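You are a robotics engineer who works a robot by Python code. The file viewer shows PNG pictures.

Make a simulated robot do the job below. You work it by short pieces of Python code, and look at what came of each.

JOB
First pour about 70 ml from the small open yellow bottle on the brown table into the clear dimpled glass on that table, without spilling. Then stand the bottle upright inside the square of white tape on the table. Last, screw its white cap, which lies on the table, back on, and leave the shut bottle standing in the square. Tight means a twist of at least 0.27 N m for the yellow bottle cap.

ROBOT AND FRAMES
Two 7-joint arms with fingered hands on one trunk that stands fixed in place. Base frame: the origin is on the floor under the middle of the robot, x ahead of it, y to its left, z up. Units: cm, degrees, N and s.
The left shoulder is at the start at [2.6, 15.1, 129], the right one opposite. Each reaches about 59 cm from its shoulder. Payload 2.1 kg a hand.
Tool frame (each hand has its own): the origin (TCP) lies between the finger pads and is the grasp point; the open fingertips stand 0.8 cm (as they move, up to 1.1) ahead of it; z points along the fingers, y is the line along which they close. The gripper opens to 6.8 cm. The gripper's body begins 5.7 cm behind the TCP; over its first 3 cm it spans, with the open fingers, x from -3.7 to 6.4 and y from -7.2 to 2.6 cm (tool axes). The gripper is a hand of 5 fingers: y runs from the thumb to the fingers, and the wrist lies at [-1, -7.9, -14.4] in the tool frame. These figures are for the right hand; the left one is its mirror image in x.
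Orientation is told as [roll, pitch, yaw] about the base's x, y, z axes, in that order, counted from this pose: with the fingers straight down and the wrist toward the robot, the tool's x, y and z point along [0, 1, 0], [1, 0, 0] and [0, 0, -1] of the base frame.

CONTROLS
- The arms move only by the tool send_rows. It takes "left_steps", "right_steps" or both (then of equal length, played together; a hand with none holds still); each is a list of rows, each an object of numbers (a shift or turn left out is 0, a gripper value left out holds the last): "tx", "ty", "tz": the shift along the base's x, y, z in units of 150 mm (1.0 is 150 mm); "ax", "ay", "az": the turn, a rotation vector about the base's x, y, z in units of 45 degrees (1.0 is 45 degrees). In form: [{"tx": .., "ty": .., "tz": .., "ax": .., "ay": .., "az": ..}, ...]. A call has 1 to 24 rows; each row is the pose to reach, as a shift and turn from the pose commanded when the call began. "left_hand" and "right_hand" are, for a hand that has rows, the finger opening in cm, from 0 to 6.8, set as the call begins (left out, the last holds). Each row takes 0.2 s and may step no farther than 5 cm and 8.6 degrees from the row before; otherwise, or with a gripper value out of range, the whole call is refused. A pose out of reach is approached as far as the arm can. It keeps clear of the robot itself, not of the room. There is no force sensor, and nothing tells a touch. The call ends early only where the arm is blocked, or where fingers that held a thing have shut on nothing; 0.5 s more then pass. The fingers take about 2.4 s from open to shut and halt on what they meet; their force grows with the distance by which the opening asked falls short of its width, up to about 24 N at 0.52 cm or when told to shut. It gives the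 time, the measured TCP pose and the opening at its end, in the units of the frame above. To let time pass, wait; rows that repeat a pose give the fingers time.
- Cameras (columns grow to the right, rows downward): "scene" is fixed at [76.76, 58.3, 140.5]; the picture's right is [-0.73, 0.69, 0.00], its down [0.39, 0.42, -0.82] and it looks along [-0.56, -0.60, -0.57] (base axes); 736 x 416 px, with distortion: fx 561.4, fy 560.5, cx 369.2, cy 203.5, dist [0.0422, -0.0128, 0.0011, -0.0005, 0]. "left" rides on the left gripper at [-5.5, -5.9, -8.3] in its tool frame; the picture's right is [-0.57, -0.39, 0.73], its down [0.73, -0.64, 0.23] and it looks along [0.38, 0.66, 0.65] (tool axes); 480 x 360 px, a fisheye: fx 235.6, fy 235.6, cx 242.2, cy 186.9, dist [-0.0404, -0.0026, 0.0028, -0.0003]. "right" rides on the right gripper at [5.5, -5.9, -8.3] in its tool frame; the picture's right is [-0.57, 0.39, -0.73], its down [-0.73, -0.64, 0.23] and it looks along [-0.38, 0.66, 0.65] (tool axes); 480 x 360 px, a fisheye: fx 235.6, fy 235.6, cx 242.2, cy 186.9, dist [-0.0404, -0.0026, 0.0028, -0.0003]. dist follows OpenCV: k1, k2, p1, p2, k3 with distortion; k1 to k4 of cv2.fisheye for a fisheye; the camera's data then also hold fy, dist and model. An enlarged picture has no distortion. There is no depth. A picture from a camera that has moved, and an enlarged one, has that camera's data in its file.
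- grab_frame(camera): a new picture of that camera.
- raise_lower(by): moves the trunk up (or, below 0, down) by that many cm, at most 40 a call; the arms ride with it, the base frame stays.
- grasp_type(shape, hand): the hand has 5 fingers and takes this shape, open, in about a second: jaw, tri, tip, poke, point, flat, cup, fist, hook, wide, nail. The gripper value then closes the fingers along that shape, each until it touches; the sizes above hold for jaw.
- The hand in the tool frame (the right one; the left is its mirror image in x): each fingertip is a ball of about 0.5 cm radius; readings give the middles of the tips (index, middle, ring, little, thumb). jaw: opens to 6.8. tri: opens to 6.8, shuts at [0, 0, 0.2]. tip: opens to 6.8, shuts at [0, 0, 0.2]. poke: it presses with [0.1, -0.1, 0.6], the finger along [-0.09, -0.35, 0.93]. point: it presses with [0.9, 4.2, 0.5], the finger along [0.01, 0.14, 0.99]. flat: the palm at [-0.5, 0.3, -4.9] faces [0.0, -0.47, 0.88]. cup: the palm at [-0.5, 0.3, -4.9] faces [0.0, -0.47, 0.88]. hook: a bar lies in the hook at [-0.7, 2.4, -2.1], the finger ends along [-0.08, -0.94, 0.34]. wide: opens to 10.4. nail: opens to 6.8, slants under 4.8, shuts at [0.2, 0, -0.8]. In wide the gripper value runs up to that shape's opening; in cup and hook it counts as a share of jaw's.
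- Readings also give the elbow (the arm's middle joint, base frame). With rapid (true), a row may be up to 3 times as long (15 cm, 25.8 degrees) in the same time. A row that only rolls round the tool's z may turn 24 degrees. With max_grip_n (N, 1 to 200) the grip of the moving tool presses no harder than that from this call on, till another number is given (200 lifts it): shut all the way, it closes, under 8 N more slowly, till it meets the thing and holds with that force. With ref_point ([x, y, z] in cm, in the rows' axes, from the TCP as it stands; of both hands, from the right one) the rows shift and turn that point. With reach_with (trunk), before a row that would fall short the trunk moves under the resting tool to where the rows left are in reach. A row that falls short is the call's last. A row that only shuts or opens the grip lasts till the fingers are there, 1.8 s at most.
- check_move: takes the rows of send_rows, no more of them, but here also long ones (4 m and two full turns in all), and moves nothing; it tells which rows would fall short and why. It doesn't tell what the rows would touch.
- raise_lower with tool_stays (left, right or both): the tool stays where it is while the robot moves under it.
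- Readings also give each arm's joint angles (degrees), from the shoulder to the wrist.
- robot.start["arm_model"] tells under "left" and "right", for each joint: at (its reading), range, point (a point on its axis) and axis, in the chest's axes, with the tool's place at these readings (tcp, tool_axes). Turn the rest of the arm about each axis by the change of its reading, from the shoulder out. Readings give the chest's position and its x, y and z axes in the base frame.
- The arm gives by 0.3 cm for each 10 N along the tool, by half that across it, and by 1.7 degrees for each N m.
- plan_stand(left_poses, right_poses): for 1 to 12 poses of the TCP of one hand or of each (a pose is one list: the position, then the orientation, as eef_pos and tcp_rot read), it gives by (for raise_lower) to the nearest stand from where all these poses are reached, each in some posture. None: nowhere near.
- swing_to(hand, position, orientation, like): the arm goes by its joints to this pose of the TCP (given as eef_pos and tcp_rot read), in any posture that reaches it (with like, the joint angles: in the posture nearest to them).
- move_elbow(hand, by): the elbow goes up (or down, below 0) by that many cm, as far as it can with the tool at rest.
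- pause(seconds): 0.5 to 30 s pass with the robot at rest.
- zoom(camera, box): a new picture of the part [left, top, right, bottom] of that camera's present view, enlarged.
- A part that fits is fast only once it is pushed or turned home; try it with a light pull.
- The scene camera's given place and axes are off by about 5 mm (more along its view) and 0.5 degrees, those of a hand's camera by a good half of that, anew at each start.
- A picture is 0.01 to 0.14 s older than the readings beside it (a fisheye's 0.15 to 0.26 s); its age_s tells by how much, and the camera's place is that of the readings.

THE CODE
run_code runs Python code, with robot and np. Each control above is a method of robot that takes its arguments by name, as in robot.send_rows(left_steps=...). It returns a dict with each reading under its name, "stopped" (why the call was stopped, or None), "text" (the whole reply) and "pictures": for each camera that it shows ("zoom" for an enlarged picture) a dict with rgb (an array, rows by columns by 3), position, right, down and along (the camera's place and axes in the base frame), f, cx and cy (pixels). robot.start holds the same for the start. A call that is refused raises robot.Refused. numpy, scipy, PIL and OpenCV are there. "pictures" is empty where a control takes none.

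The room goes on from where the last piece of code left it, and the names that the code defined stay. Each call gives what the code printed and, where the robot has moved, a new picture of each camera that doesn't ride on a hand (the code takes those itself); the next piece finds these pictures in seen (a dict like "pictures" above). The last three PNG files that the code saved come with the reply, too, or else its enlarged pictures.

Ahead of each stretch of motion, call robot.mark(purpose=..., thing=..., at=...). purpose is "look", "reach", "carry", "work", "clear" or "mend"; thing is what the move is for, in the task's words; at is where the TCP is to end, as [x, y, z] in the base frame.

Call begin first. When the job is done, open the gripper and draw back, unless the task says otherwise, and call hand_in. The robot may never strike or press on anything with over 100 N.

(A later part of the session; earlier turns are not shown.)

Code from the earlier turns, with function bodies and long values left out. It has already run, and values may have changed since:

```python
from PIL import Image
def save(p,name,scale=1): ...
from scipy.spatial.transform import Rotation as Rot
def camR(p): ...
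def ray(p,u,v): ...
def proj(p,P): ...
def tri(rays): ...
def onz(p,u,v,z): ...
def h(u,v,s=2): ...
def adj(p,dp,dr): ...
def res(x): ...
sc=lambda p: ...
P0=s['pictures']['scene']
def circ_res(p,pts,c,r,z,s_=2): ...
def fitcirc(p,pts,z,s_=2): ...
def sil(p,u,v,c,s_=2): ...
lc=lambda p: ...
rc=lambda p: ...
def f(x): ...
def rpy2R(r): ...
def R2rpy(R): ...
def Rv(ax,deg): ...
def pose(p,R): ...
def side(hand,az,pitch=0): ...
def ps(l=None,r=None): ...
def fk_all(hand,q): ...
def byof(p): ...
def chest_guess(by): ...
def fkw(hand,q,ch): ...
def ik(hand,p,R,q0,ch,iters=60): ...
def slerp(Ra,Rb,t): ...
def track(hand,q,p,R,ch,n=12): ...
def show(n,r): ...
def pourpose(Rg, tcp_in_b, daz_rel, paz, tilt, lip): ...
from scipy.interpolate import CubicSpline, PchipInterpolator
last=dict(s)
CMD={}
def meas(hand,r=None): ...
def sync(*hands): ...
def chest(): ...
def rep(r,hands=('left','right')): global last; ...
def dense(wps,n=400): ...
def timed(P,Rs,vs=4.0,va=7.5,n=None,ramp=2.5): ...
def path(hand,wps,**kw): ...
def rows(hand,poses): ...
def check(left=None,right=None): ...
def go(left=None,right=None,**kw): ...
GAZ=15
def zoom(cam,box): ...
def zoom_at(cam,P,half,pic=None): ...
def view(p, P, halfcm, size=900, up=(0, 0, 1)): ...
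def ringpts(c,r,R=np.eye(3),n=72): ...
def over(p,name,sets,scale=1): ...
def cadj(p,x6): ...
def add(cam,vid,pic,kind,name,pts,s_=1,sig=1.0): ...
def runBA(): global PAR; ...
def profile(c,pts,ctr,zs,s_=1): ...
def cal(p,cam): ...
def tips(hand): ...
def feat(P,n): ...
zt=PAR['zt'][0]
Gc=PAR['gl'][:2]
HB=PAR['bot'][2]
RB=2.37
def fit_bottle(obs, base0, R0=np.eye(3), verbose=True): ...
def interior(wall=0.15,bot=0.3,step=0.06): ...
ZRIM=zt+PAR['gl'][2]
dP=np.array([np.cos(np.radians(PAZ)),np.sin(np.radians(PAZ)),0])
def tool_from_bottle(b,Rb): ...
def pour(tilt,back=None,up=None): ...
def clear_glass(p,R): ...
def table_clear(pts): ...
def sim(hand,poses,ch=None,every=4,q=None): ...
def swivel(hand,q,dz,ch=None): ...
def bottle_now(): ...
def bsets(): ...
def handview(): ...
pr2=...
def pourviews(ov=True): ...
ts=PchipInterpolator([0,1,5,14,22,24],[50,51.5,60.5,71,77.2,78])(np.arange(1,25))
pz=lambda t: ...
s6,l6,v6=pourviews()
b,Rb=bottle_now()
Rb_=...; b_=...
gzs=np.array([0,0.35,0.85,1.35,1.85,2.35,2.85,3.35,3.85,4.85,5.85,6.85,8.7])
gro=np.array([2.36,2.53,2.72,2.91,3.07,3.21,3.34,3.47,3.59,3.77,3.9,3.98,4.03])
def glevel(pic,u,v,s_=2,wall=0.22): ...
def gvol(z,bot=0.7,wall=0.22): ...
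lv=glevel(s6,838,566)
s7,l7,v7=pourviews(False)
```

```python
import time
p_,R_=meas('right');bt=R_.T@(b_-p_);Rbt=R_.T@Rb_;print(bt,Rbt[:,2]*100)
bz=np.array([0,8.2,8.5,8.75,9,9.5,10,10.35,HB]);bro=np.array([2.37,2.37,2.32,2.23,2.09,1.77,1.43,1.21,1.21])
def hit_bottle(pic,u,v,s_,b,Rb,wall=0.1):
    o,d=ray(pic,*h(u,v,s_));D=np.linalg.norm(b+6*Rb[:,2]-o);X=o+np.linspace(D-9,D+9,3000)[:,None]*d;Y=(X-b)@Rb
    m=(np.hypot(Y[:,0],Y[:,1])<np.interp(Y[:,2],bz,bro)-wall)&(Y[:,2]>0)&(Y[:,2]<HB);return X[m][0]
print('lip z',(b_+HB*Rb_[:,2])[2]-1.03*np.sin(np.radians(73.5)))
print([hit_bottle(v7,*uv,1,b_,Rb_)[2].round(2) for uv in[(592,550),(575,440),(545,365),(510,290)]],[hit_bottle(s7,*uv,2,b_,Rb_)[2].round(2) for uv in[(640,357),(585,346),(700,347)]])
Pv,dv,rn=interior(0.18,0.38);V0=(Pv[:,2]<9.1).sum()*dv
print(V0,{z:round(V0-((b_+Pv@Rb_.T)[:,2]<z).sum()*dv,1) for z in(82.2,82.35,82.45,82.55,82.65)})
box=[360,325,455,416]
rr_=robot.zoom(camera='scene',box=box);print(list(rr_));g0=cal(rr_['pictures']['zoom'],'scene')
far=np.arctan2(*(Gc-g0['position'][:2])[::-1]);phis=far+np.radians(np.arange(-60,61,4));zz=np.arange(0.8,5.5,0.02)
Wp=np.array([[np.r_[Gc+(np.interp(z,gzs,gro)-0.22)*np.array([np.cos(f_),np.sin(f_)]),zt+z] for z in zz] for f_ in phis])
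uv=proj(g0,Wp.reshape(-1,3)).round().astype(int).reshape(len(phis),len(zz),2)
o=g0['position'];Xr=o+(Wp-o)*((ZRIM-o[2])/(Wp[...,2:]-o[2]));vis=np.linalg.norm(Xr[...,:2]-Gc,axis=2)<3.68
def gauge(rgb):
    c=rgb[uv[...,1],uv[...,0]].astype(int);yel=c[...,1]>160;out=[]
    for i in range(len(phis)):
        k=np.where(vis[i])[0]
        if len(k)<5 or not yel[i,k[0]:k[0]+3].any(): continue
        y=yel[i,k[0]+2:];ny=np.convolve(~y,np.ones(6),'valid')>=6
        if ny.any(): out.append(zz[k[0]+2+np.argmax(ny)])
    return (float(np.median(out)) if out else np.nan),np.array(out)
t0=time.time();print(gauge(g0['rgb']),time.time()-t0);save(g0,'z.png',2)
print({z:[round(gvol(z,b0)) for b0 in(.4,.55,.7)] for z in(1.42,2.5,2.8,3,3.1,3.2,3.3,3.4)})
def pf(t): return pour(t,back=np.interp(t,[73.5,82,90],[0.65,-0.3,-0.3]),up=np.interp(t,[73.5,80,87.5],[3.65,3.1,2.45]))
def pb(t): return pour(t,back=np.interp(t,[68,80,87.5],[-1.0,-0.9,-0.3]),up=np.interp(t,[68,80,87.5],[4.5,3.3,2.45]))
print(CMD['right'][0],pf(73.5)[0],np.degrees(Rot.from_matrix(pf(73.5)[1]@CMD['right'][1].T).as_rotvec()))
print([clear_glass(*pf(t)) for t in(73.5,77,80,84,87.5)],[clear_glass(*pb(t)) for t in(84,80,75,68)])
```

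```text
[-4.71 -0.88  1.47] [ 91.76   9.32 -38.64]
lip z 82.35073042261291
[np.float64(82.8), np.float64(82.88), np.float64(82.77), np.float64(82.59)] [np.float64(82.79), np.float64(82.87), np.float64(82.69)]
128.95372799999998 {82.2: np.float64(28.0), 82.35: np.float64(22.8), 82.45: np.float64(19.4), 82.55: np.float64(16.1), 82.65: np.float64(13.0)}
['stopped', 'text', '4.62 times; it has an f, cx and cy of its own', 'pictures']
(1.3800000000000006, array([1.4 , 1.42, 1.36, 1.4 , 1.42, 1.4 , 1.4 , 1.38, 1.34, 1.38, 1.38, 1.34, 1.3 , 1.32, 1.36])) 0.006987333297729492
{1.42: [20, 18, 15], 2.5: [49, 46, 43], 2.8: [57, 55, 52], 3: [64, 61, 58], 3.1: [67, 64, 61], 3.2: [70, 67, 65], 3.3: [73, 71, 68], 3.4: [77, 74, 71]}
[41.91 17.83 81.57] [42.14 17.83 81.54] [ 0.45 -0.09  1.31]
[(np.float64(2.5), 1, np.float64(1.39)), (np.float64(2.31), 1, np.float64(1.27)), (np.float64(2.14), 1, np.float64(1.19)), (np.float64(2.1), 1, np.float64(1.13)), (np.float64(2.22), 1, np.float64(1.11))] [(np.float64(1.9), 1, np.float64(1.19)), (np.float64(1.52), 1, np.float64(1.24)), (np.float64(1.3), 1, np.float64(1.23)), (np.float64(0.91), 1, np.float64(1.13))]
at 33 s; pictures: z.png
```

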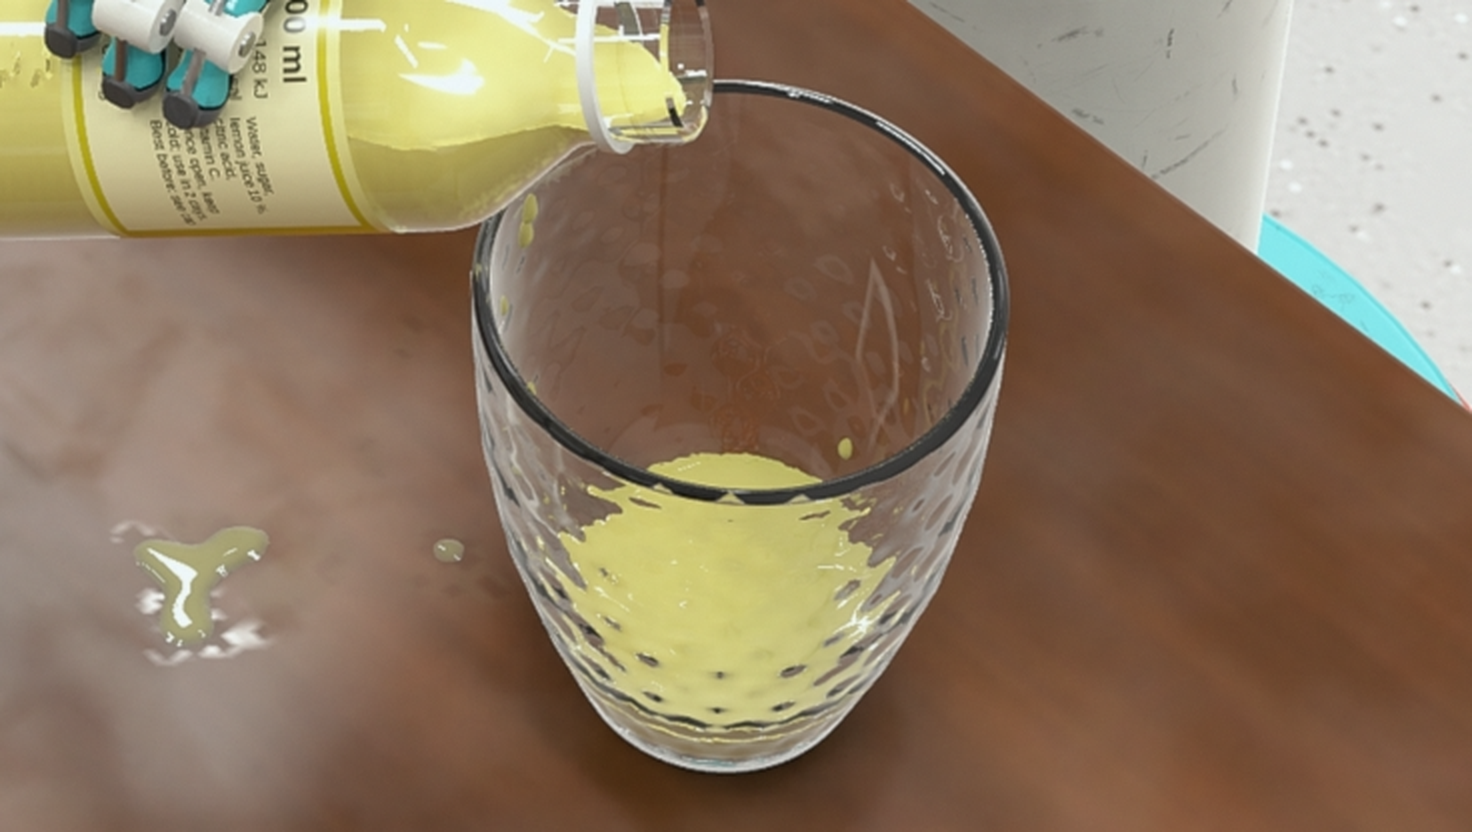

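```python
ts=PchipInterpolator([0,1,5,9,13],[73.5,75,82,85.5,87.5])(np.arange(1,14))
fw=[pf(t) for t in ts];log=[];frames=[];tilt=87.5
def back_rows(t0): return [pb(t) for t in t0-(t0-68)*np.array([.17,.42,.66,.85,.96,1])]
pre_b={t:back_rows(t) for t in(87.5,89,90.5,92)};pre_f={t:[pf(t-.75),pf(t)] for t in(89,90.5,92)}
r=go(right=fw);since=0
for it in range(22):
    fr=robot.zoom(camera='scene',box=box)['pictures']['zoom']['rgb'];lv,al=gauge(fr);V=gvol(lv,0.62) if lv==lv else np.nan
    frames.append(fr);log.append((tilt,round(lv,2),round(V,1),len(al),round(float(np.std(al)),2)));since+=1
    if r['stopped'] or not V==V or V>=66: break
    slow=len(log)>=4 and since>=4 and V-log[-4][2]<3
    if tilt<92 and ((V<48 and tilt<89) or slow):
        tilt+=1.5;r=go(right=pre_f[tilt]);since=0
r=go(right=pre_b[tilt])
print(log);print(last['right_fingertips'])
sel=[frames[int(i)] for i in np.linspace(0,len(frames)-1,6)]
Image.fromarray(np.vstack([np.hstack(sel[:2]),np.hstack(sel[2:4]),np.hstack(sel[4:])])).save('seq.png')
g1=zoom('scene',box);print(gauge(g1['rgb']),gvol(gauge(g1['rgb'])[0],.62));save(g1,'z.png',2)
```

```text
t 35.8 stopped None
right [41.59, 18.45, 81.84] [-25.9, -54.7, 40.6] w 3.15 q [88.4, -12.3, -91.0, 87.7, -18.7, -79.7, 74.7] elbow [27.08, -8.25, 83.42]
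chest [5.37, 0.28, 88.96]
["right joints allow a turn about the tool's z of: [30.0, -80.0]"]
 err right [ 0.   -0.18 -0.27] [0.   0.17 0.02]
t 38.0 stopped None
right [41.27, 19.19, 81.53] [6.4, -52.3, 14.4] w 3.15 q [85.3, -12.8, -86.4, 87.9, -16.0, -79.8, 87.2] elbow [26.67, -7.77, 82.66]
chest [5.36, 0.29, 88.98]
["right joints allow a turn about the tool's z of: [20.0, -110.0]"]
 err right [ 0.14 -0.08 -0.18] [-0.14 -0.17  0.05]
[(87.5, 3.22, 66.7, 29, 0.25)]
[[0.25, 2.16, 0.28], [-0.65, 2.18, 0.33], [-1.95, 2.11, 0.07], [-2.78, 1.7, -0.82], [0.4, -2.63, 0.2]]
(3.480000000000002, array([3.46, 3.46, 3.46, 3.44, 3.48, 3.48, 3.48, 3.48, 3.5 , 3.48, 3.46, 3.46, 3.48, 3.48, 3.48, 3.46, 3.46, 3.48, 3.48, 3.48, 3.46, 3.5 , 3.48,
       3.5 , 3.46, 3.48, 3.46, 3.46, 3.48])) 75.34036487035794
at 38 s; pictures: scene, seq.png, z.png
```

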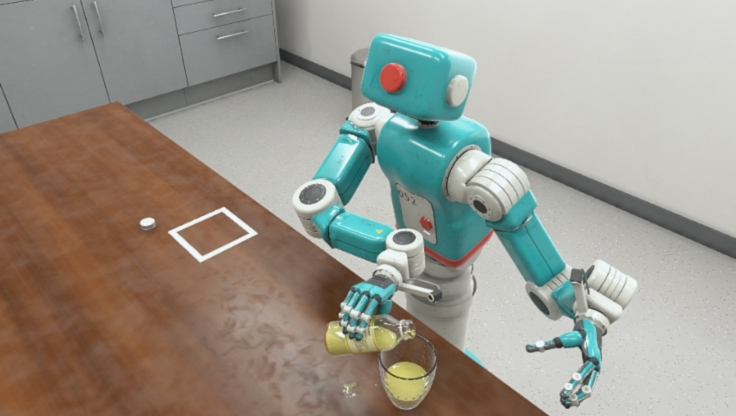

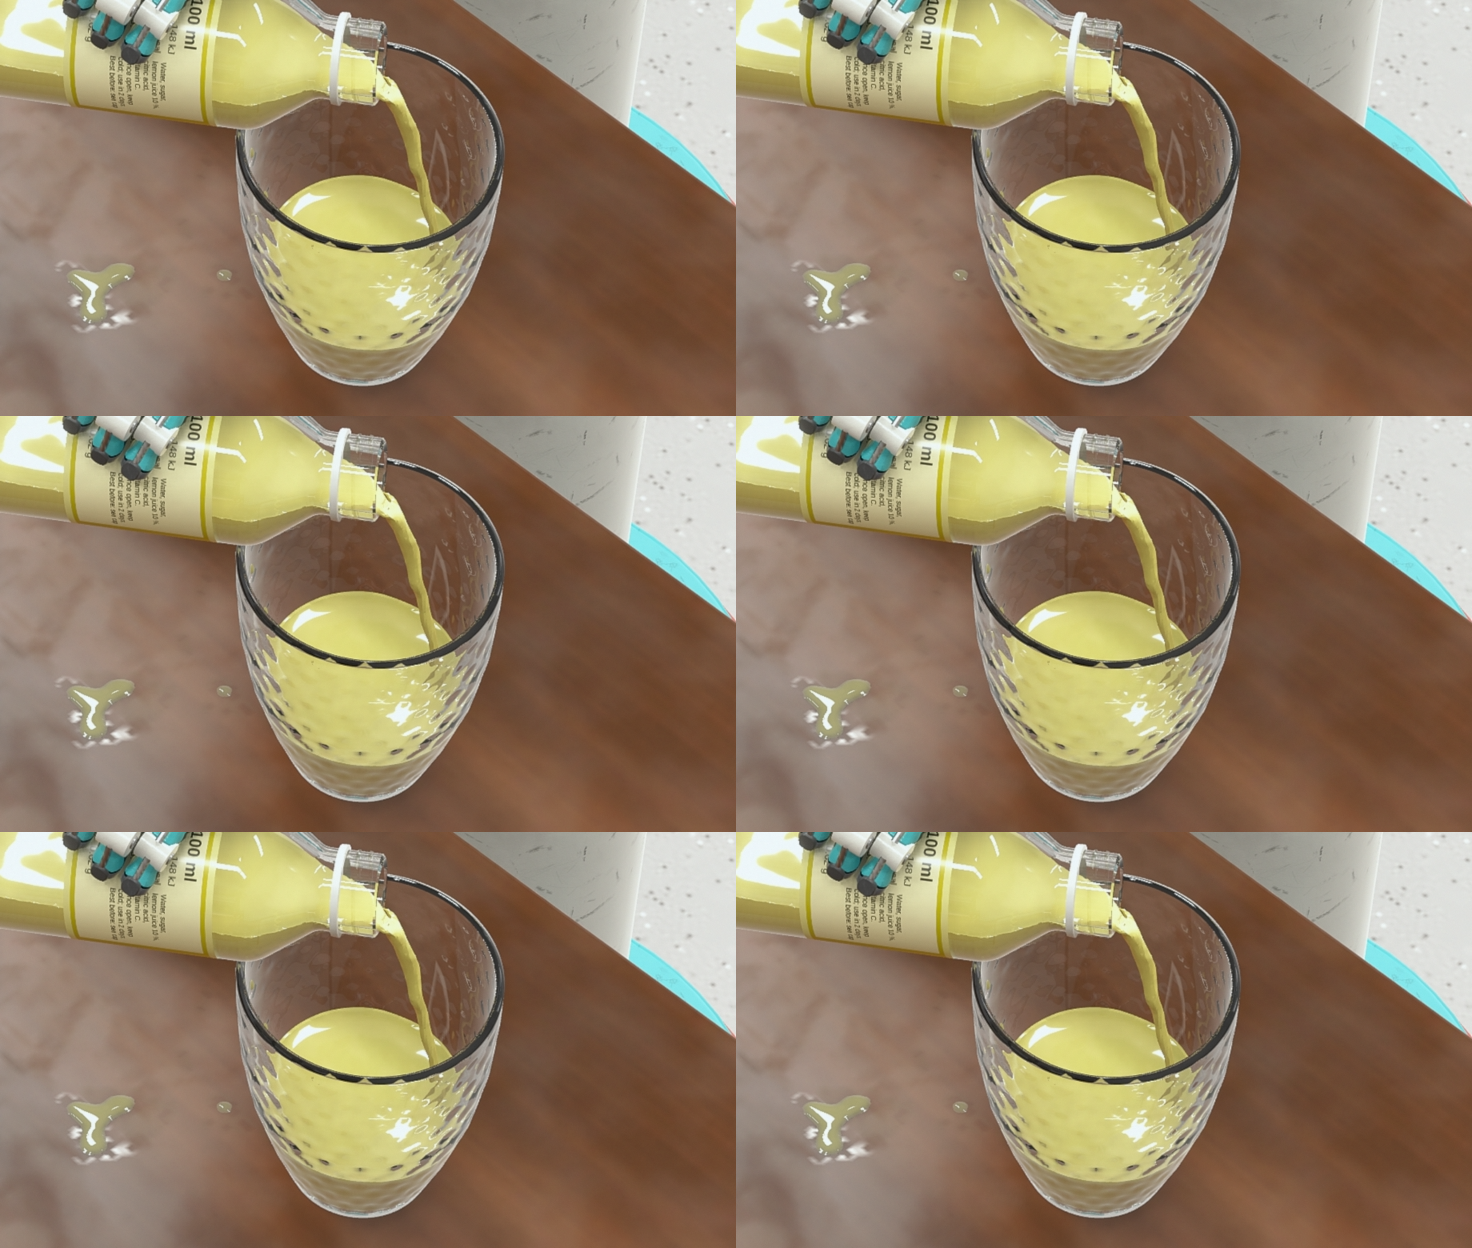

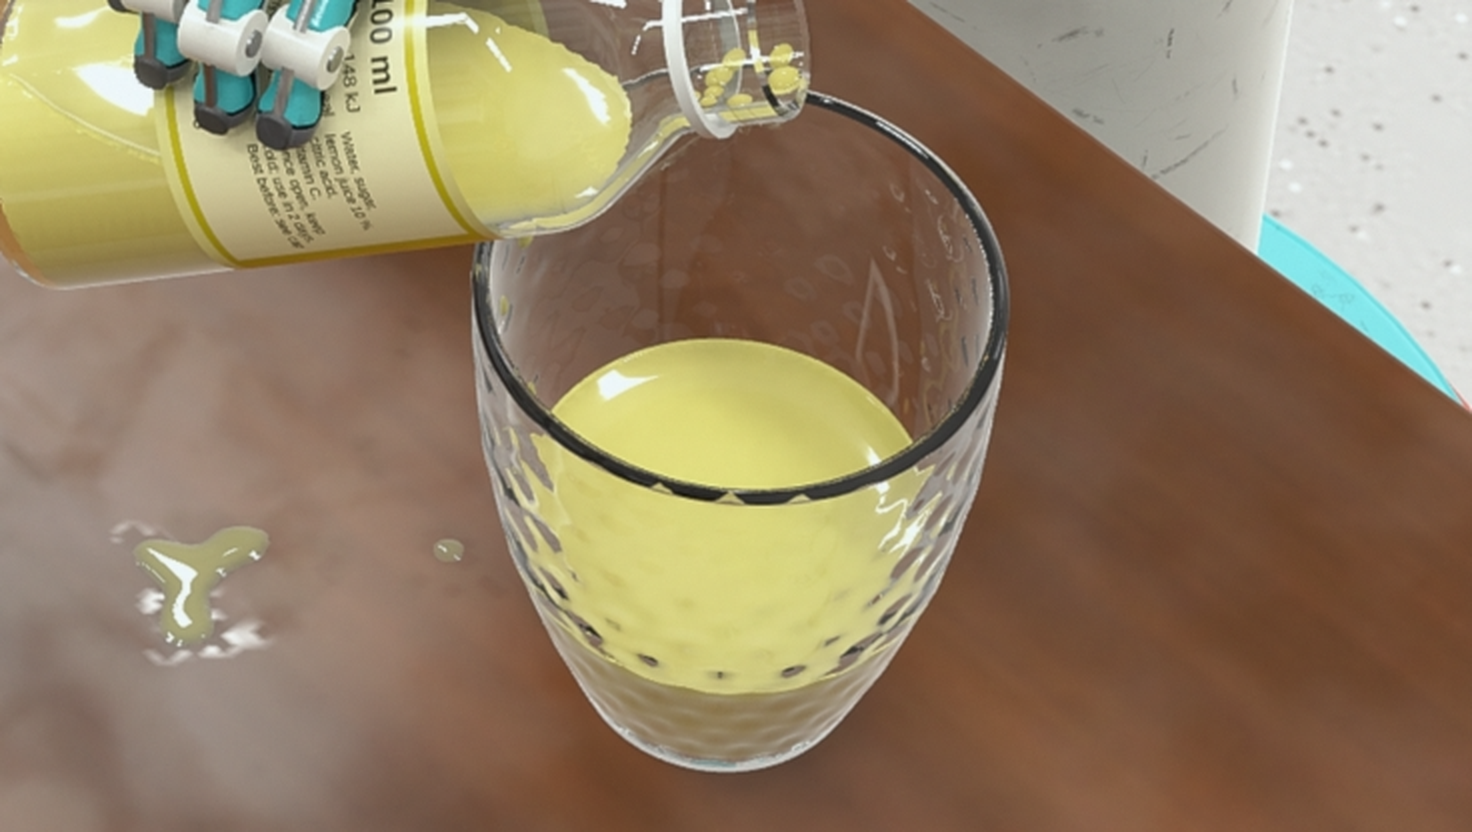

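```python
s8,l8,v8=pourviews(False)
g1=zoom('scene',box);print(gauge(g1['rgb'])[0])
```

```text
3.480000000000002
at 38 s; pictures: z.png, vL.png, vR.png
```

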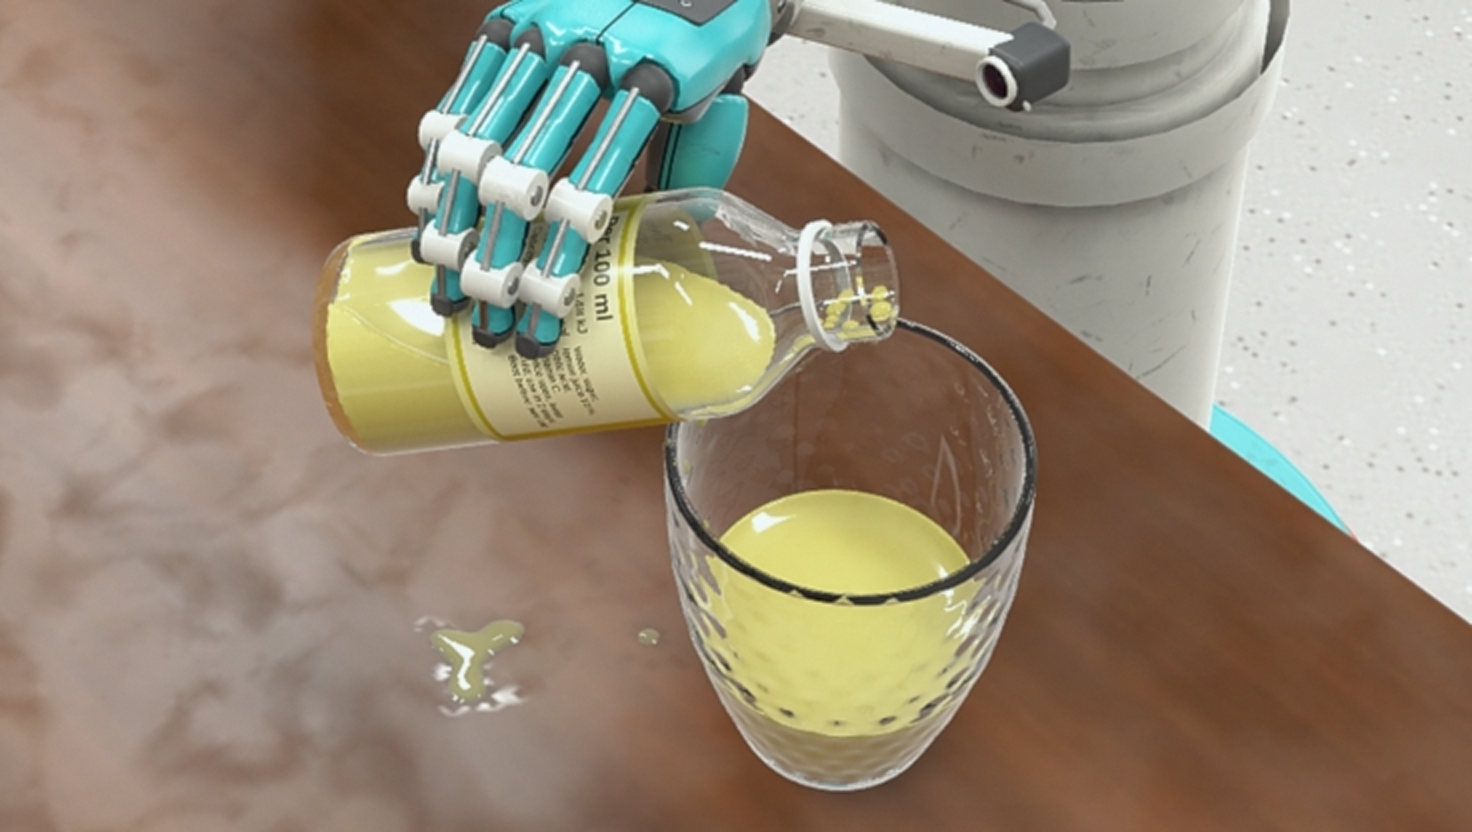

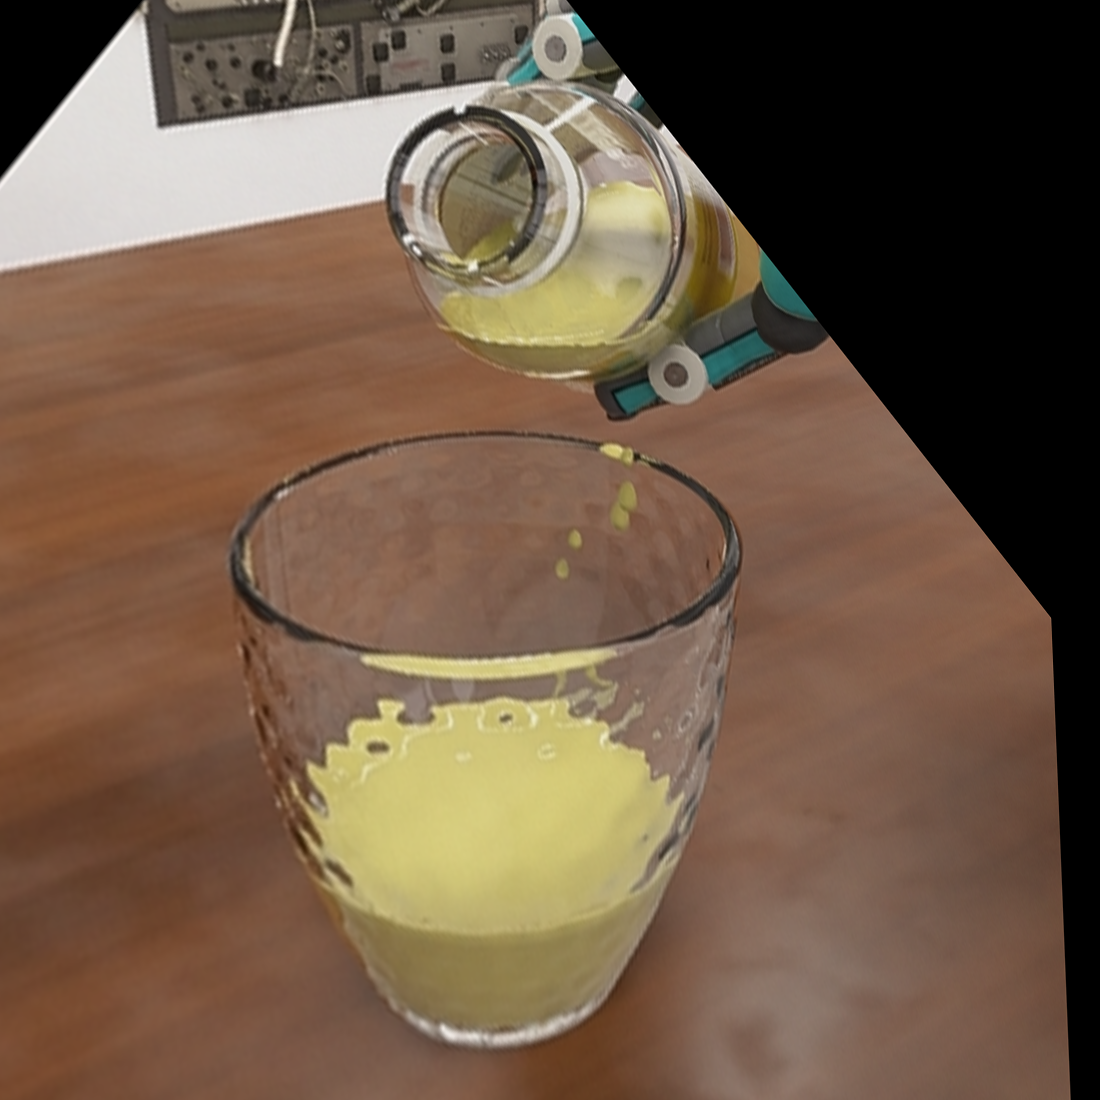

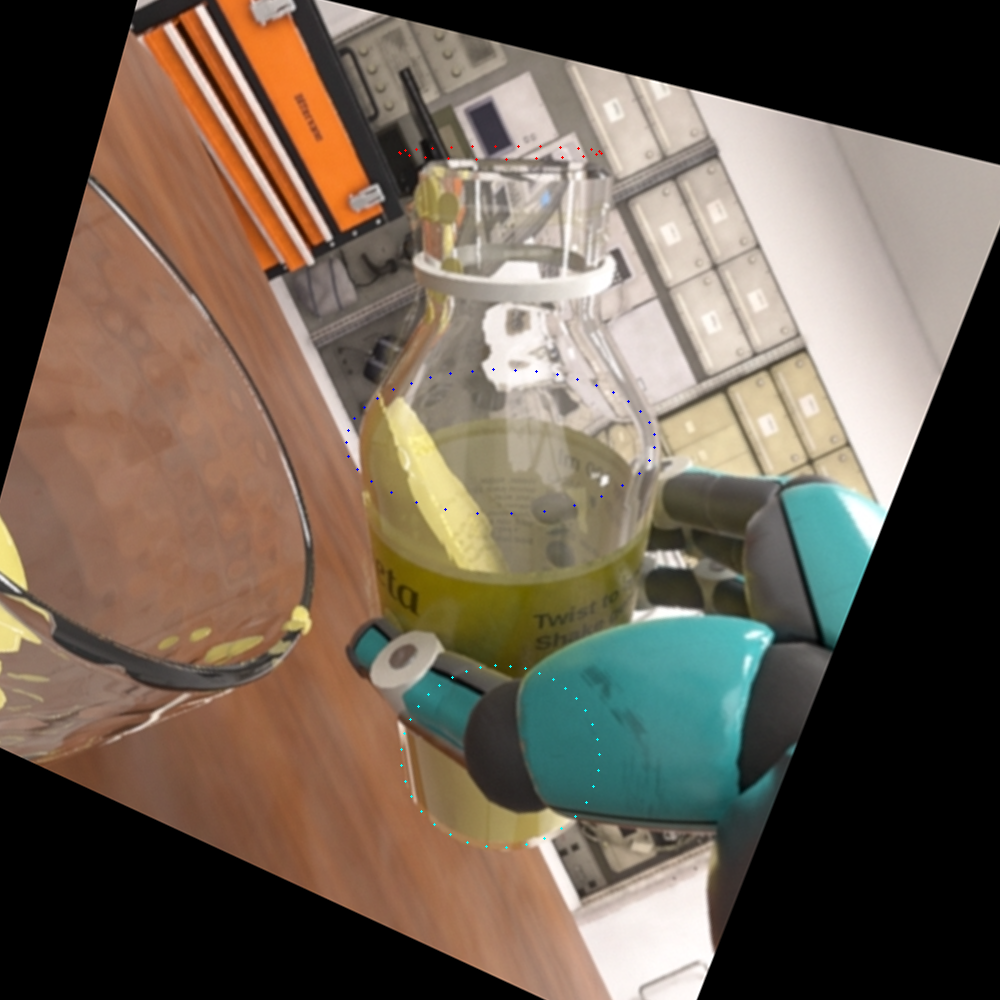

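```python
b,Rb=bottle_now()
b_,Rb_=fit_bottle([(v8,'ci',(HB,1.21),[(414,168),(450,159),(510,158),(570,160),(612,171),(510,173)],1,.05),
 (v8,'si',(0,RB),[(365,500),(378,590),(401,750),(655,500),(642,570),(634,610)],1,.04),
 (v8,'ci',(.03,2.31),[(420,815),(455,842),(500,852),(545,843)],1,.05),
 (s8,'ci',(HB,1.21),[(868,220),(895,260),(899,310),(886,338),(860,280)],2,.08),
 (s8,'si',(0,RB),[(380,230),(660,191),(400,452),(500,440),(660,423)],2,.08),
 (s8,'ci',(.03,2.31),[(312,330),(317,280),(338,245),(325,400),(355,447)],2,.08)],b,Rb)
print('tilt',np.degrees(np.arccos(Rb_[2,2])))
zsurf=[hit_bottle(s8,*uv_,2,b_,Rb_)[2].round(2) for uv_ in[(445,362),(400,345),(360,312),(690,411)]]+[hit_bottle(v8,*uv_,1,b_,Rb_)[2].round(2) for uv_ in[(455,565),(420,505)]]
print(zsurf)
for wall,bot in((0.13,.3),(0.18,.38),(0.22,.4)):
    Pv,dv,rn=interior(wall,bot);V0=(Pv[:,2]<9.1).sum()*dv
    print(wall,round(V0),{round(z,2):round(V0-((b_+Pv@Rb_.T)[:,2]<z).sum()*dv,1) for z in np.median(zsurf)+np.array([-.1,0,.1])})
print('near edge',glevel(s8,835,737),glevel(cadj(l8,np.r_[0.35,0,0,0,0,0]),490,931,1))
p_,R_=meas('right');print(R_.T@(b_-p_),(R_.T@Rb_)[:,2]*100)
```

```text
base [43.4  14.92 79.61] axis [-52.86  75.87  38.08] mouth [37.01 24.09 84.21] res [ 0.8 -0.3 -0.3 -0.3  0.8  0.3 -1.2 -1.2 -1.1  0.3  0.4  0.2  1.2  0.6  0.2  0.  -0.6  1.3  1.5  1.1 -1.8 -0.5 -0.6  0.7  0.6  1.  -0.4 -0.4 -1.1
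 -0.3  0.4]
tilt 67.61611401837169
Traceback (most recent call last):
  File "code31", line 10, in <module>
    zsurf=[hit_bottle(s8,*uv_,2,b_,Rb_)[2].round(2) for uv_ in[(445,362),(400,345),(360,312),(690,411)]]+[hit_bottle(v8,*uv_,1,b_,Rb_)[2].round(2) for uv_ in[(455,565),(420,505)]]
           ~~~~~~~~~~^^^^^^^^^^^^^^^^^^
  File "code28", line 7, in hit_bottle
    m=(np.hypot(Y[:,0],Y[:,1])<np.interp(Y[:,2],bz,bro)-wall)&(Y[:,2]>0)&(Y[:,2]<HB);return X[m][0]
                                                                                            ~~~~^^^
IndexError: index 0 is out of bounds for axis 0 with size 0
at 38 s; pictures: none, as the robot has not moved
```

```python
zsurf=[hit_bottle(s8,*uv_,2,b_,Rb_)[2].round(2) for uv_ in[(445,362),(400,345),(360,312)]]+[hit_bottle(v8,*uv_,1,b_,Rb_)[2].round(2) for uv_ in[(455,565),(420,505)]]
print(zsurf)
for wall,bot in((0.13,.3),(0.18,.38),(0.22,.4)):
    Pv,dv,rn=interior(wall,bot);V0=(Pv[:,2]<9.1).sum()*dv
    print(wall,round(V0),{round(z,2):round(V0-((b_+Pv@Rb_.T)[:,2]<z).sum()*dv,1) for z in np.median(zsurf)+np.array([-.1,0,.1])})
print('near edge',glevel(s8,835,737),glevel(cadj(l8,np.r_[0.35,0,0,0,0,0]),490,931,1))
p_,R_=meas('right');print(R_.T@(b_-p_),(R_.T@Rb_)[:,2]*100)
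```

```text
[np.float64(81.75), np.float64(81.75), np.float64(81.88), np.float64(81.36), np.float64(81.32)]
0.13 137 {np.float64(81.65): np.float64(58.9), np.float64(81.75): np.float64(55.2), np.float64(81.85): np.float64(51.6)}
0.18 129 {np.float64(81.65): np.float64(55.5), np.float64(81.75): np.float64(52.0), np.float64(81.85): np.float64(48.5)}
0.22 125 {np.float64(81.65): np.float64(54.0), np.float64(81.75): np.float64(50.5), np.float64(81.85): np.float64(47.2)}
near edge [3.14] [3.62]
[-4.85 -0.91  1.44] [ 91.54  10.36 -38.91]
at 38 s; pictures: none, as the robot has not moved
```

```python
bt=R_.T@(b_-p_);Rbt=R_.T@Rb_
SQ=np.array([36.9,-28.9]);PLAZ=48
def upright(xy,zb_,az): return tool_from_bottle(np.r_[xy,zb_],Rv([0,0,1],az-GAZ))
wps=[pour(50,back=1.2,up=6.6),pour(25,back=6,up=10.3),upright([42,7],zt+9.5,68),upright([41.3,-12],zt+10,58),upright(SQ+[1.2,2.5],zt+6,PLAZ+1),upright(SQ,zt+2.0,PLAZ)]
pr=path('right',wps,vs=3.7,va=7,ramp=2.5);print(len(pr))
q=sim('right',pr,every=2);print([clear_glass(*x) for x in pr[:12]]);check(right=pr)
```

```text
23
0 [41.19 19.21 81.71] [ 85. -12. -86.  89. -15. -80.  88.] 0.01 elb [27.01 -7.57 82.41] wr [26.31 12.65 84.22] tbl 8.4
2 [41.66 18.61 81.71] [ 82. -10. -81.  91. -14. -78.  93.] 0.0 elb [27.02 -8.48 81.54] wr [27.1  11.58 84.76] tbl 7.6
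4 [42.58 17.65 82.04] [ 79.  -7. -75.  93. -11. -74.  99.] 0.0 elb [27.   -9.7  80.61] wr [28.5   9.93 85.61] tbl 6.6
6 [43.44 16.33 83.04] [ 77.  -3. -68.  95.  -6. -72. 104.] 0.0 elb [ 26.98 -10.97  79.92] wr [29.88  7.87 86.93] tbl 5.9
8 [43.2  13.45 83.82] [ 72.   3. -61. 104.   0. -72. 109.] 0.0 elb [ 26.6  -13.43  78.51] wr [30.12  4.29 87.79] tbl 4.5
10 [42.57  7.41 84.57] [ 66.  15. -51. 119.   9. -74. 113.] 0.0 elb [ 25.31 -18.22  76.83] wr [29.73 -2.14 88.43] tbl 2.9
12 [42.32  0.08 84.88] [ 60.  30. -41. 129.  19. -72. 114.] 0.0 elb [ 22.94 -24.06  76.66] wr [29.08 -8.9  88.71] tbl 2.9
14 [42.13 -7.26 85.04] [ 53.  47. -30. 134.  28. -65. 113.] 0.0 elb [ 19.06 -29.69  78.02] wr [ 28.25 -15.21  88.9 ] tbl 5.9
16 [ 41.63 -14.57  84.9 ] [ 39.  66. -16. 134.  35. -51. 114.] 0.01 elb [ 13.48 -34.27  81.17] wr [ 27.08 -21.21  88.75] tbl 11.8
18 [ 40.18 -21.57  83.29] [ -9.  73.  26. 131.  41. -35. 111.] 0.01 elb [  7.3  -35.84  83.03] wr [ 25.15 -27.06  87.14] tbl 13.1
20 [ 38.25 -27.46  79.63] [-29.  63.  42. 124.  57. -24.  87.] 0.0 elb [  2.96 -34.84  81.18] wr [ 22.97 -32.17  83.49] tbl 10.1
22 [ 37.57 -28.73  77.07] [-33.  61.  41. 121.  59. -17.  81.] 0.0 elb [  1.97 -34.6   81.14] wr [ 22.24 -33.3   80.93] tbl 7.7
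[(np.float64(0.95), 1, np.float64(1.28)), (np.float64(1.09), 1, np.float64(1.44)), (np.float64(1.38), 1, np.float64(1.78)), (np.float64(1.77), 1, np.float64(2.24)), (np.float64(2.45), 1, np.float64(3.02)), (np.float64(3.37), 1, np.float64(3.96)), (np.float64(4.35), 1, np.float64(4.78)), (np.float64(5.4), 0, np.float64(5.53)), (np.float64(6.94), 0, np.float64(6.73)), (np.float64(9.17), 0, np.float64(8.5)), (np.float64(12.31), 0, np.float64(11.2)), (np.float64(15.64), 0, np.float64(14.48))]
every row is in reach
right fingertips at the last pose, as now bent (base frame): [[39.5, -29.9, 77.3], [39.4, -30.4, 76.4], [38.9, -30.9, 75.4], [37.9, -31.5, 74.8], [35.9, -26.8, 76.9]]
at 38 s; pictures: scene
```

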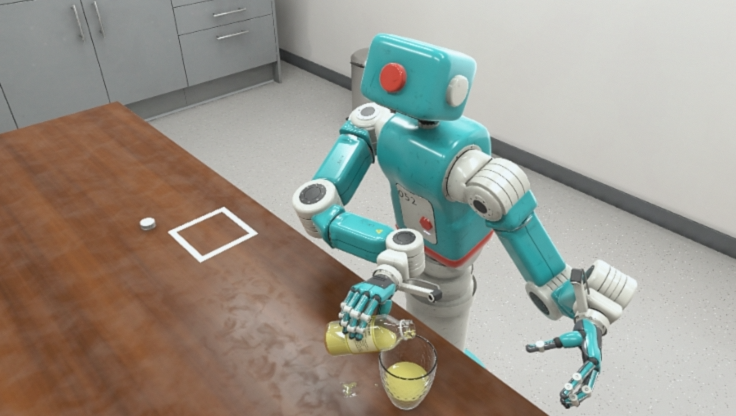

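```python
robot.mark(purpose='carry',thing='small open yellow bottle',at=[float(v) for v in upright(SQ,zt,PLAZ)[0].round(1)])
r=go(right=pr);print(last['right_fingertips'])
v9=handview();b,Rb=bottle_now()
s9=cal(zoom_at('scene',b+6*Rb[:,2],40,P0),'scene');over(s9,'z.png',bsets()+[tips('right')],2)
g2=zoom('scene',[315,320,465,416]);save(g2,'g.png',2)
```

```text
t 44.0 stopped None
right [37.79, -28.94, 76.85] [66.8, -5.8, -41.8] w 3.09 q [110.8, 106.5, -117.7, 120.8, -21.1, -8.9, 171.7] elbow [2.7, -37.09, 87.02]
chest [5.28, 0.03, 89.04]
["right joints allow a turn about the tool's z of: [150.0, -20.0]"]
 err right [ 0.22 -0.21 -0.22] [-0.03  0.22  0.02]
[[0.44, 2.08, 0.28], [-0.78, 2.24, 0.3], [-1.95, 2.11, 0.07], [-2.83, 1.54, -0.75], [0.4, -2.63, 0.2]]
at 44 s; pictures: scene, vR.png, z.png, g.png
```

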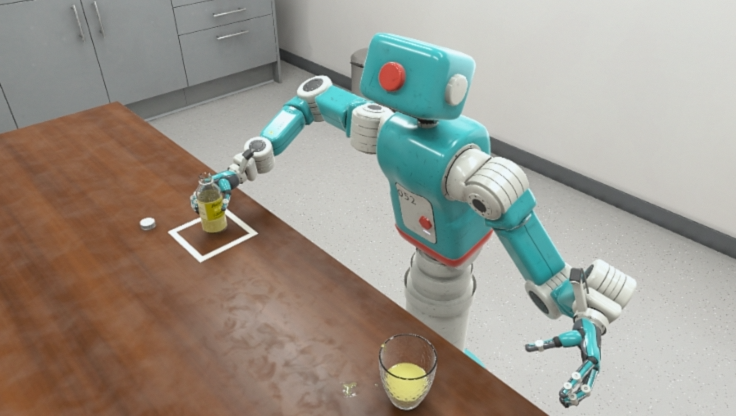

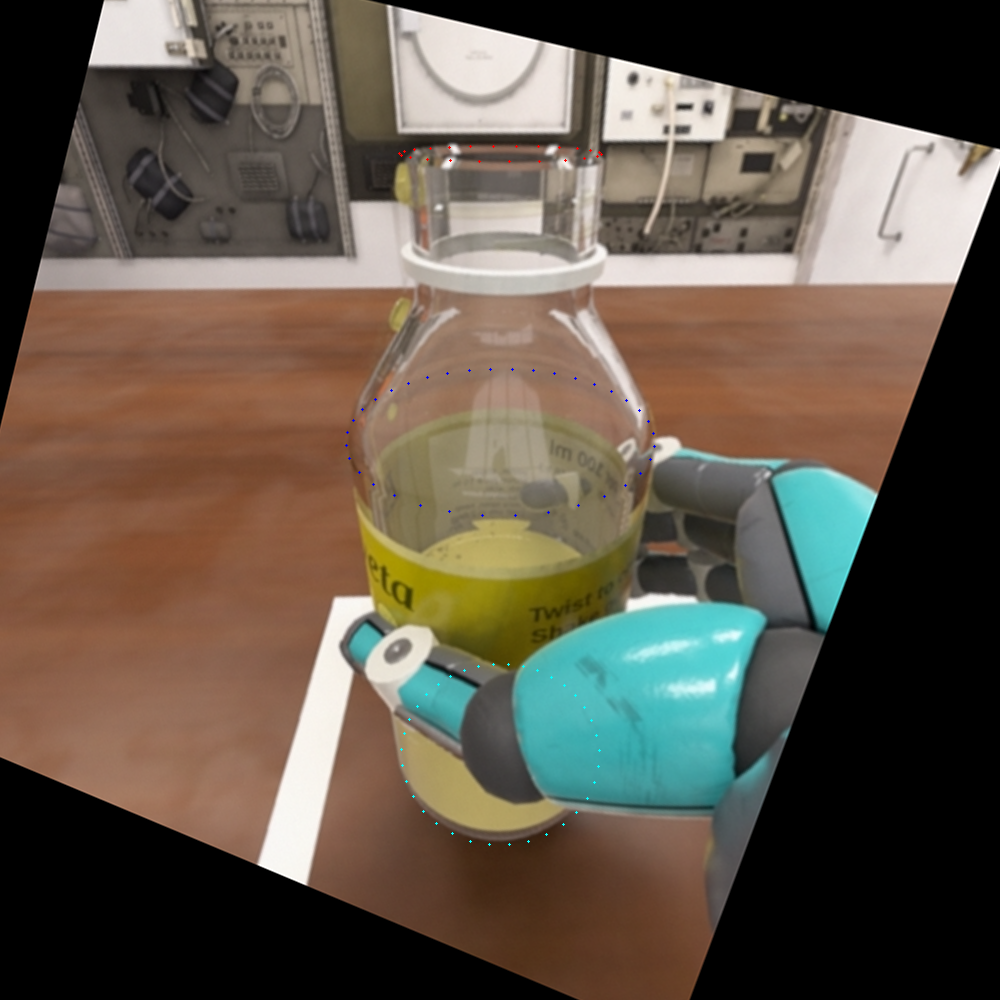

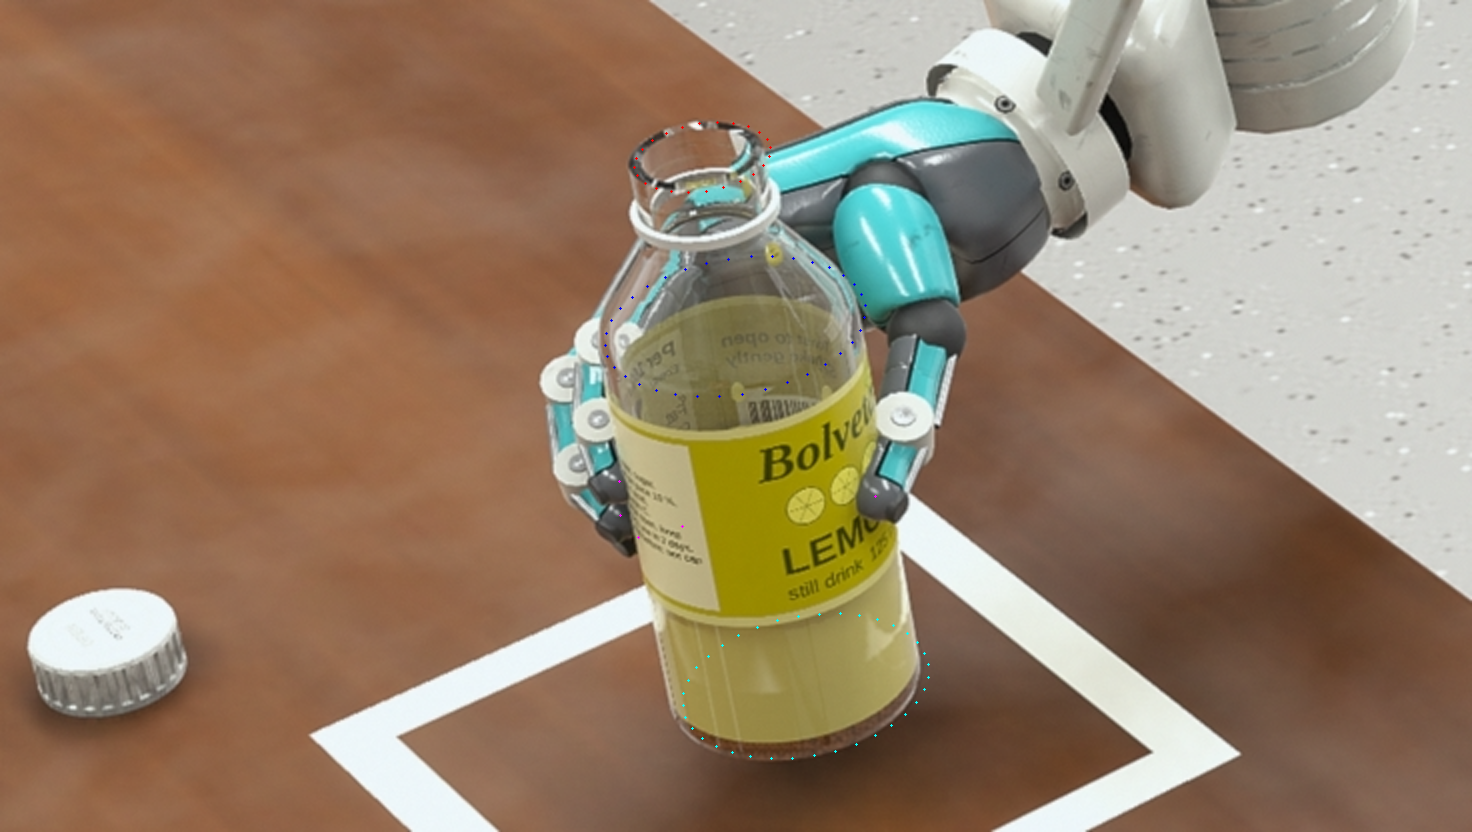

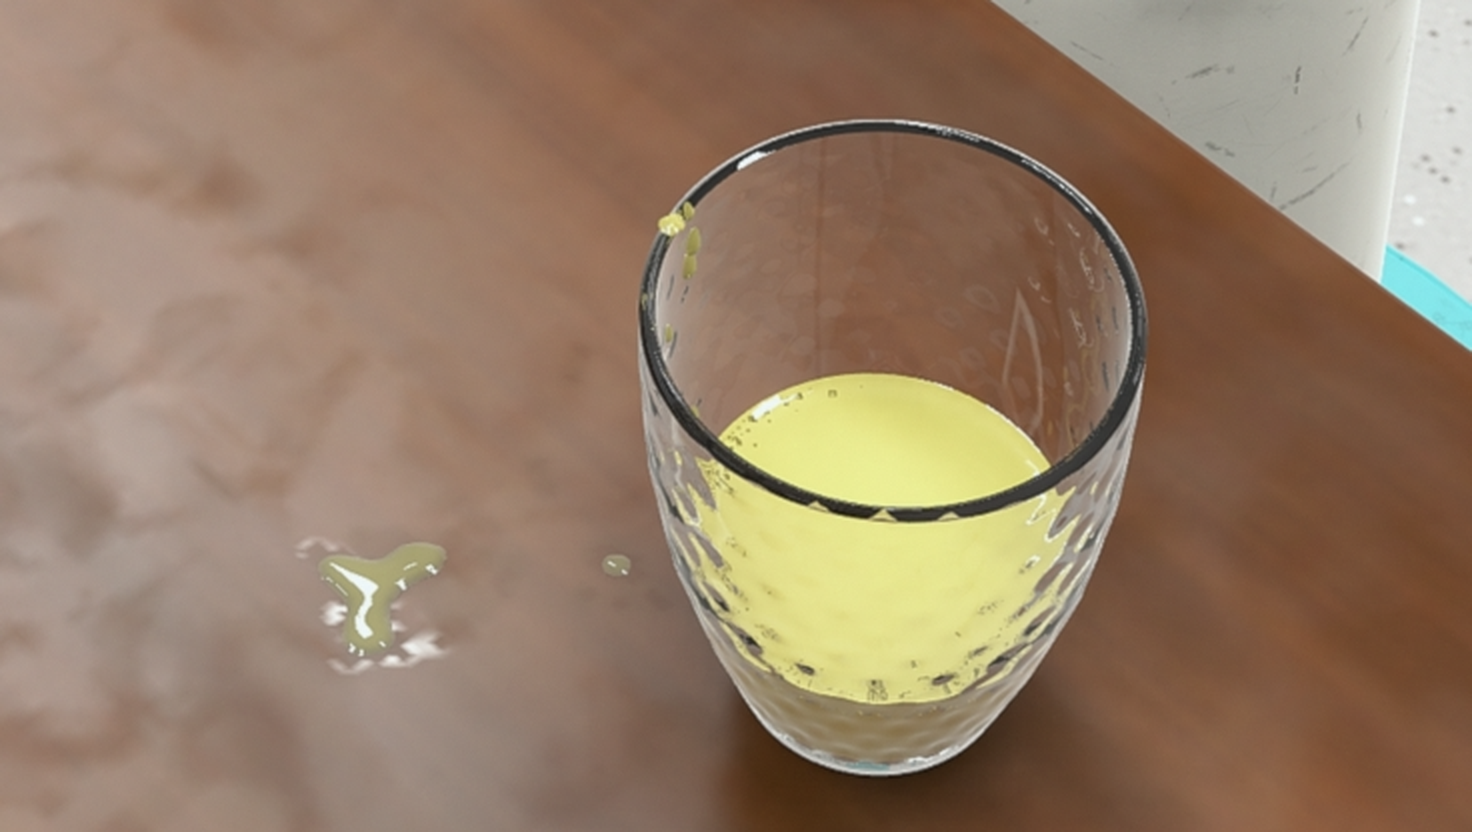

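```python
b_,Rb_=fit_bottle([(v9,'ci',(HB,1.21),[(400,157),(440,146),(500,144),(560,146),(602,157),(500,165)],1,.05),
 (v9,'si',(0,RB),[(354,500),(370,590),(394,740),(645,505),(635,560),(627,600)],1,.04),
 (v9,'ci',(.03,2.31),[(415,803),(450,830),(497,840),(545,829)],1,.05),
 (s9,'ci',(HB,1.21),[(627,168),(648,138),(705,121),(745,126),(766,148),(745,177),(685,193),(645,188)],2,.08),
 (s9,'si',(0,RB),[(608,400),(647,595),(669,700),(868,360),(901,555),(920,660)],2,.08),
 (s9,'ci',(.03,2.31),[(675,720),(712,751),(775,760),(842,745),(893,715),(918,680)],2,.08)],b,Rb)
def far_h(pic,u,v,rad):
    o,d=ray(pic,u,v);o=(o-b_)@Rb_;d=d@Rb_;t=np.roots([d[:2]@d[:2],2*o[:2]@d[:2],o[:2]@o[:2]-rad**2]).real;return np.sort(o[2]+t*d[2])
print('liquid far',far_h(v9,500,533,2.19),'label far',far_h(v9,500,411,2.37),'label near',far_h(v9,500,566,2.37))
print('glass',gauge(zoom('scene',box)['rgb'])[0])
p_,R_=meas('right');print(R_.T@(b_-p_),(R_.T@Rb_)[:,2]*100,bt,Rbt[:,2]*100)
check(right=path('right',[upright(SQ,zt,PLAZ)],vs=0.8))
```

```text
base [ 37.22 -29.07  71.75] axis [ -0.02  -0.68 100.  ] mouth [ 37.22 -29.16  83.83] res [ 1.   0.2  0.4  0.4  0.   0.5  1.   0.5  0.8  0.5  0.6  0.3  1.9  1.4  0.9  0.9  0.6  0.7  0.7  0.5 -0.  -0.1 -0.1  0.4  0.6  1.1  1.2 -0.6 -1.1
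 -1.1  1.6  0.7 -0.  -0.9 -1.4 -1.1]
liquid far [4.51 7.94] label far [7.47 9.8 ] label near [3.36 7.53]
glass 3.3000000000000025
[-4.82 -0.85  1.55] [ 91.19  10.54 -39.66] [-4.85 -0.91  1.44] [ 91.54  10.36 -38.91]
every row is in reach
right fingertips at the last pose, as now bent (base frame): [[39.5, -29.9, 75.4], [39.3, -30.4, 74.3], [38.9, -30.9, 73.4], [37.8, -31.4, 72.8], [35.9, -26.8, 74.9]]
at 44 s; pictures: scene, 249_zoom.png
```

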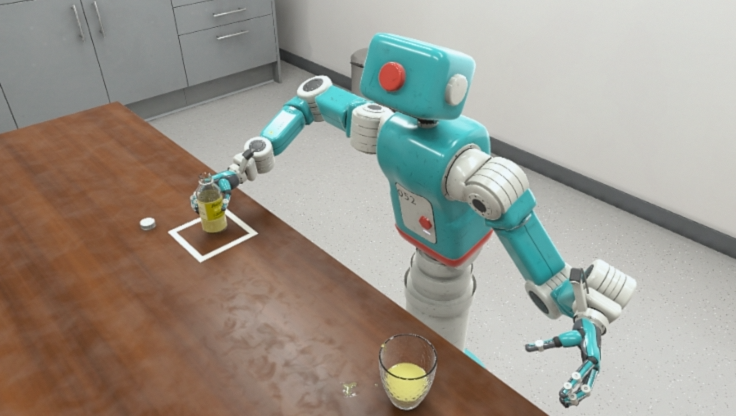

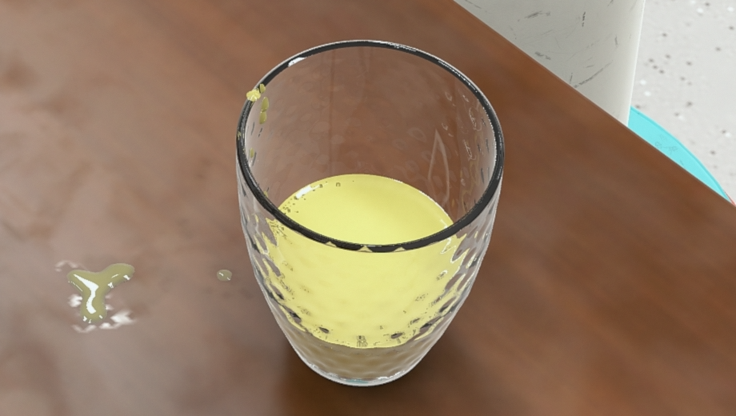

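```python
bt=R_.T@(b_-p_);Rbt=R_.T@Rb_
pc,Rc=CMD['right']
r=go(right=path('right',[(pc+[0,0,-(b_[2]-zt)-0.1],Rv([1,0,0],-0.35)@Rc)],n=5,ramp=2));print(last['right_fingertips'])
v10=handview();b,Rb=bottle_now();print(b,Rb[:,2]*100)
s10=cal(zoom_at('scene',b+6*Rb[:,2],40,P0),'scene');over(s10,'z.png',bsets()+[tips('right')],2)
```

```text
t 45.4 stopped None
right [37.61, -28.94, 75.1] [66.9, -6.3, -41.7] w 3.04 q [128.0, 108.8, -135.6, 119.1, -20.5, -8.0, 165.2] elbow [3.05, -36.31, 84.68]
chest [5.14, -0.05, 89.15]
["right joints allow a turn about the tool's z of: [170.0, -10.0]"]
 err right [ 0.04 -0.21 -0.11] [ 0.06 -0.21  0.13]
[[0.27, 2.11, 0.24], [-0.69, 2.15, 0.28], [-1.83, 2.08, -0.01], [-2.83, 1.54, -0.75], [0.52, -2.68, 0.21]]
[ 37.08 -29.1   69.99] [ -0.79  -0.23 100.  ]
at 45 s; pictures: scene, vR.png, z.png
```

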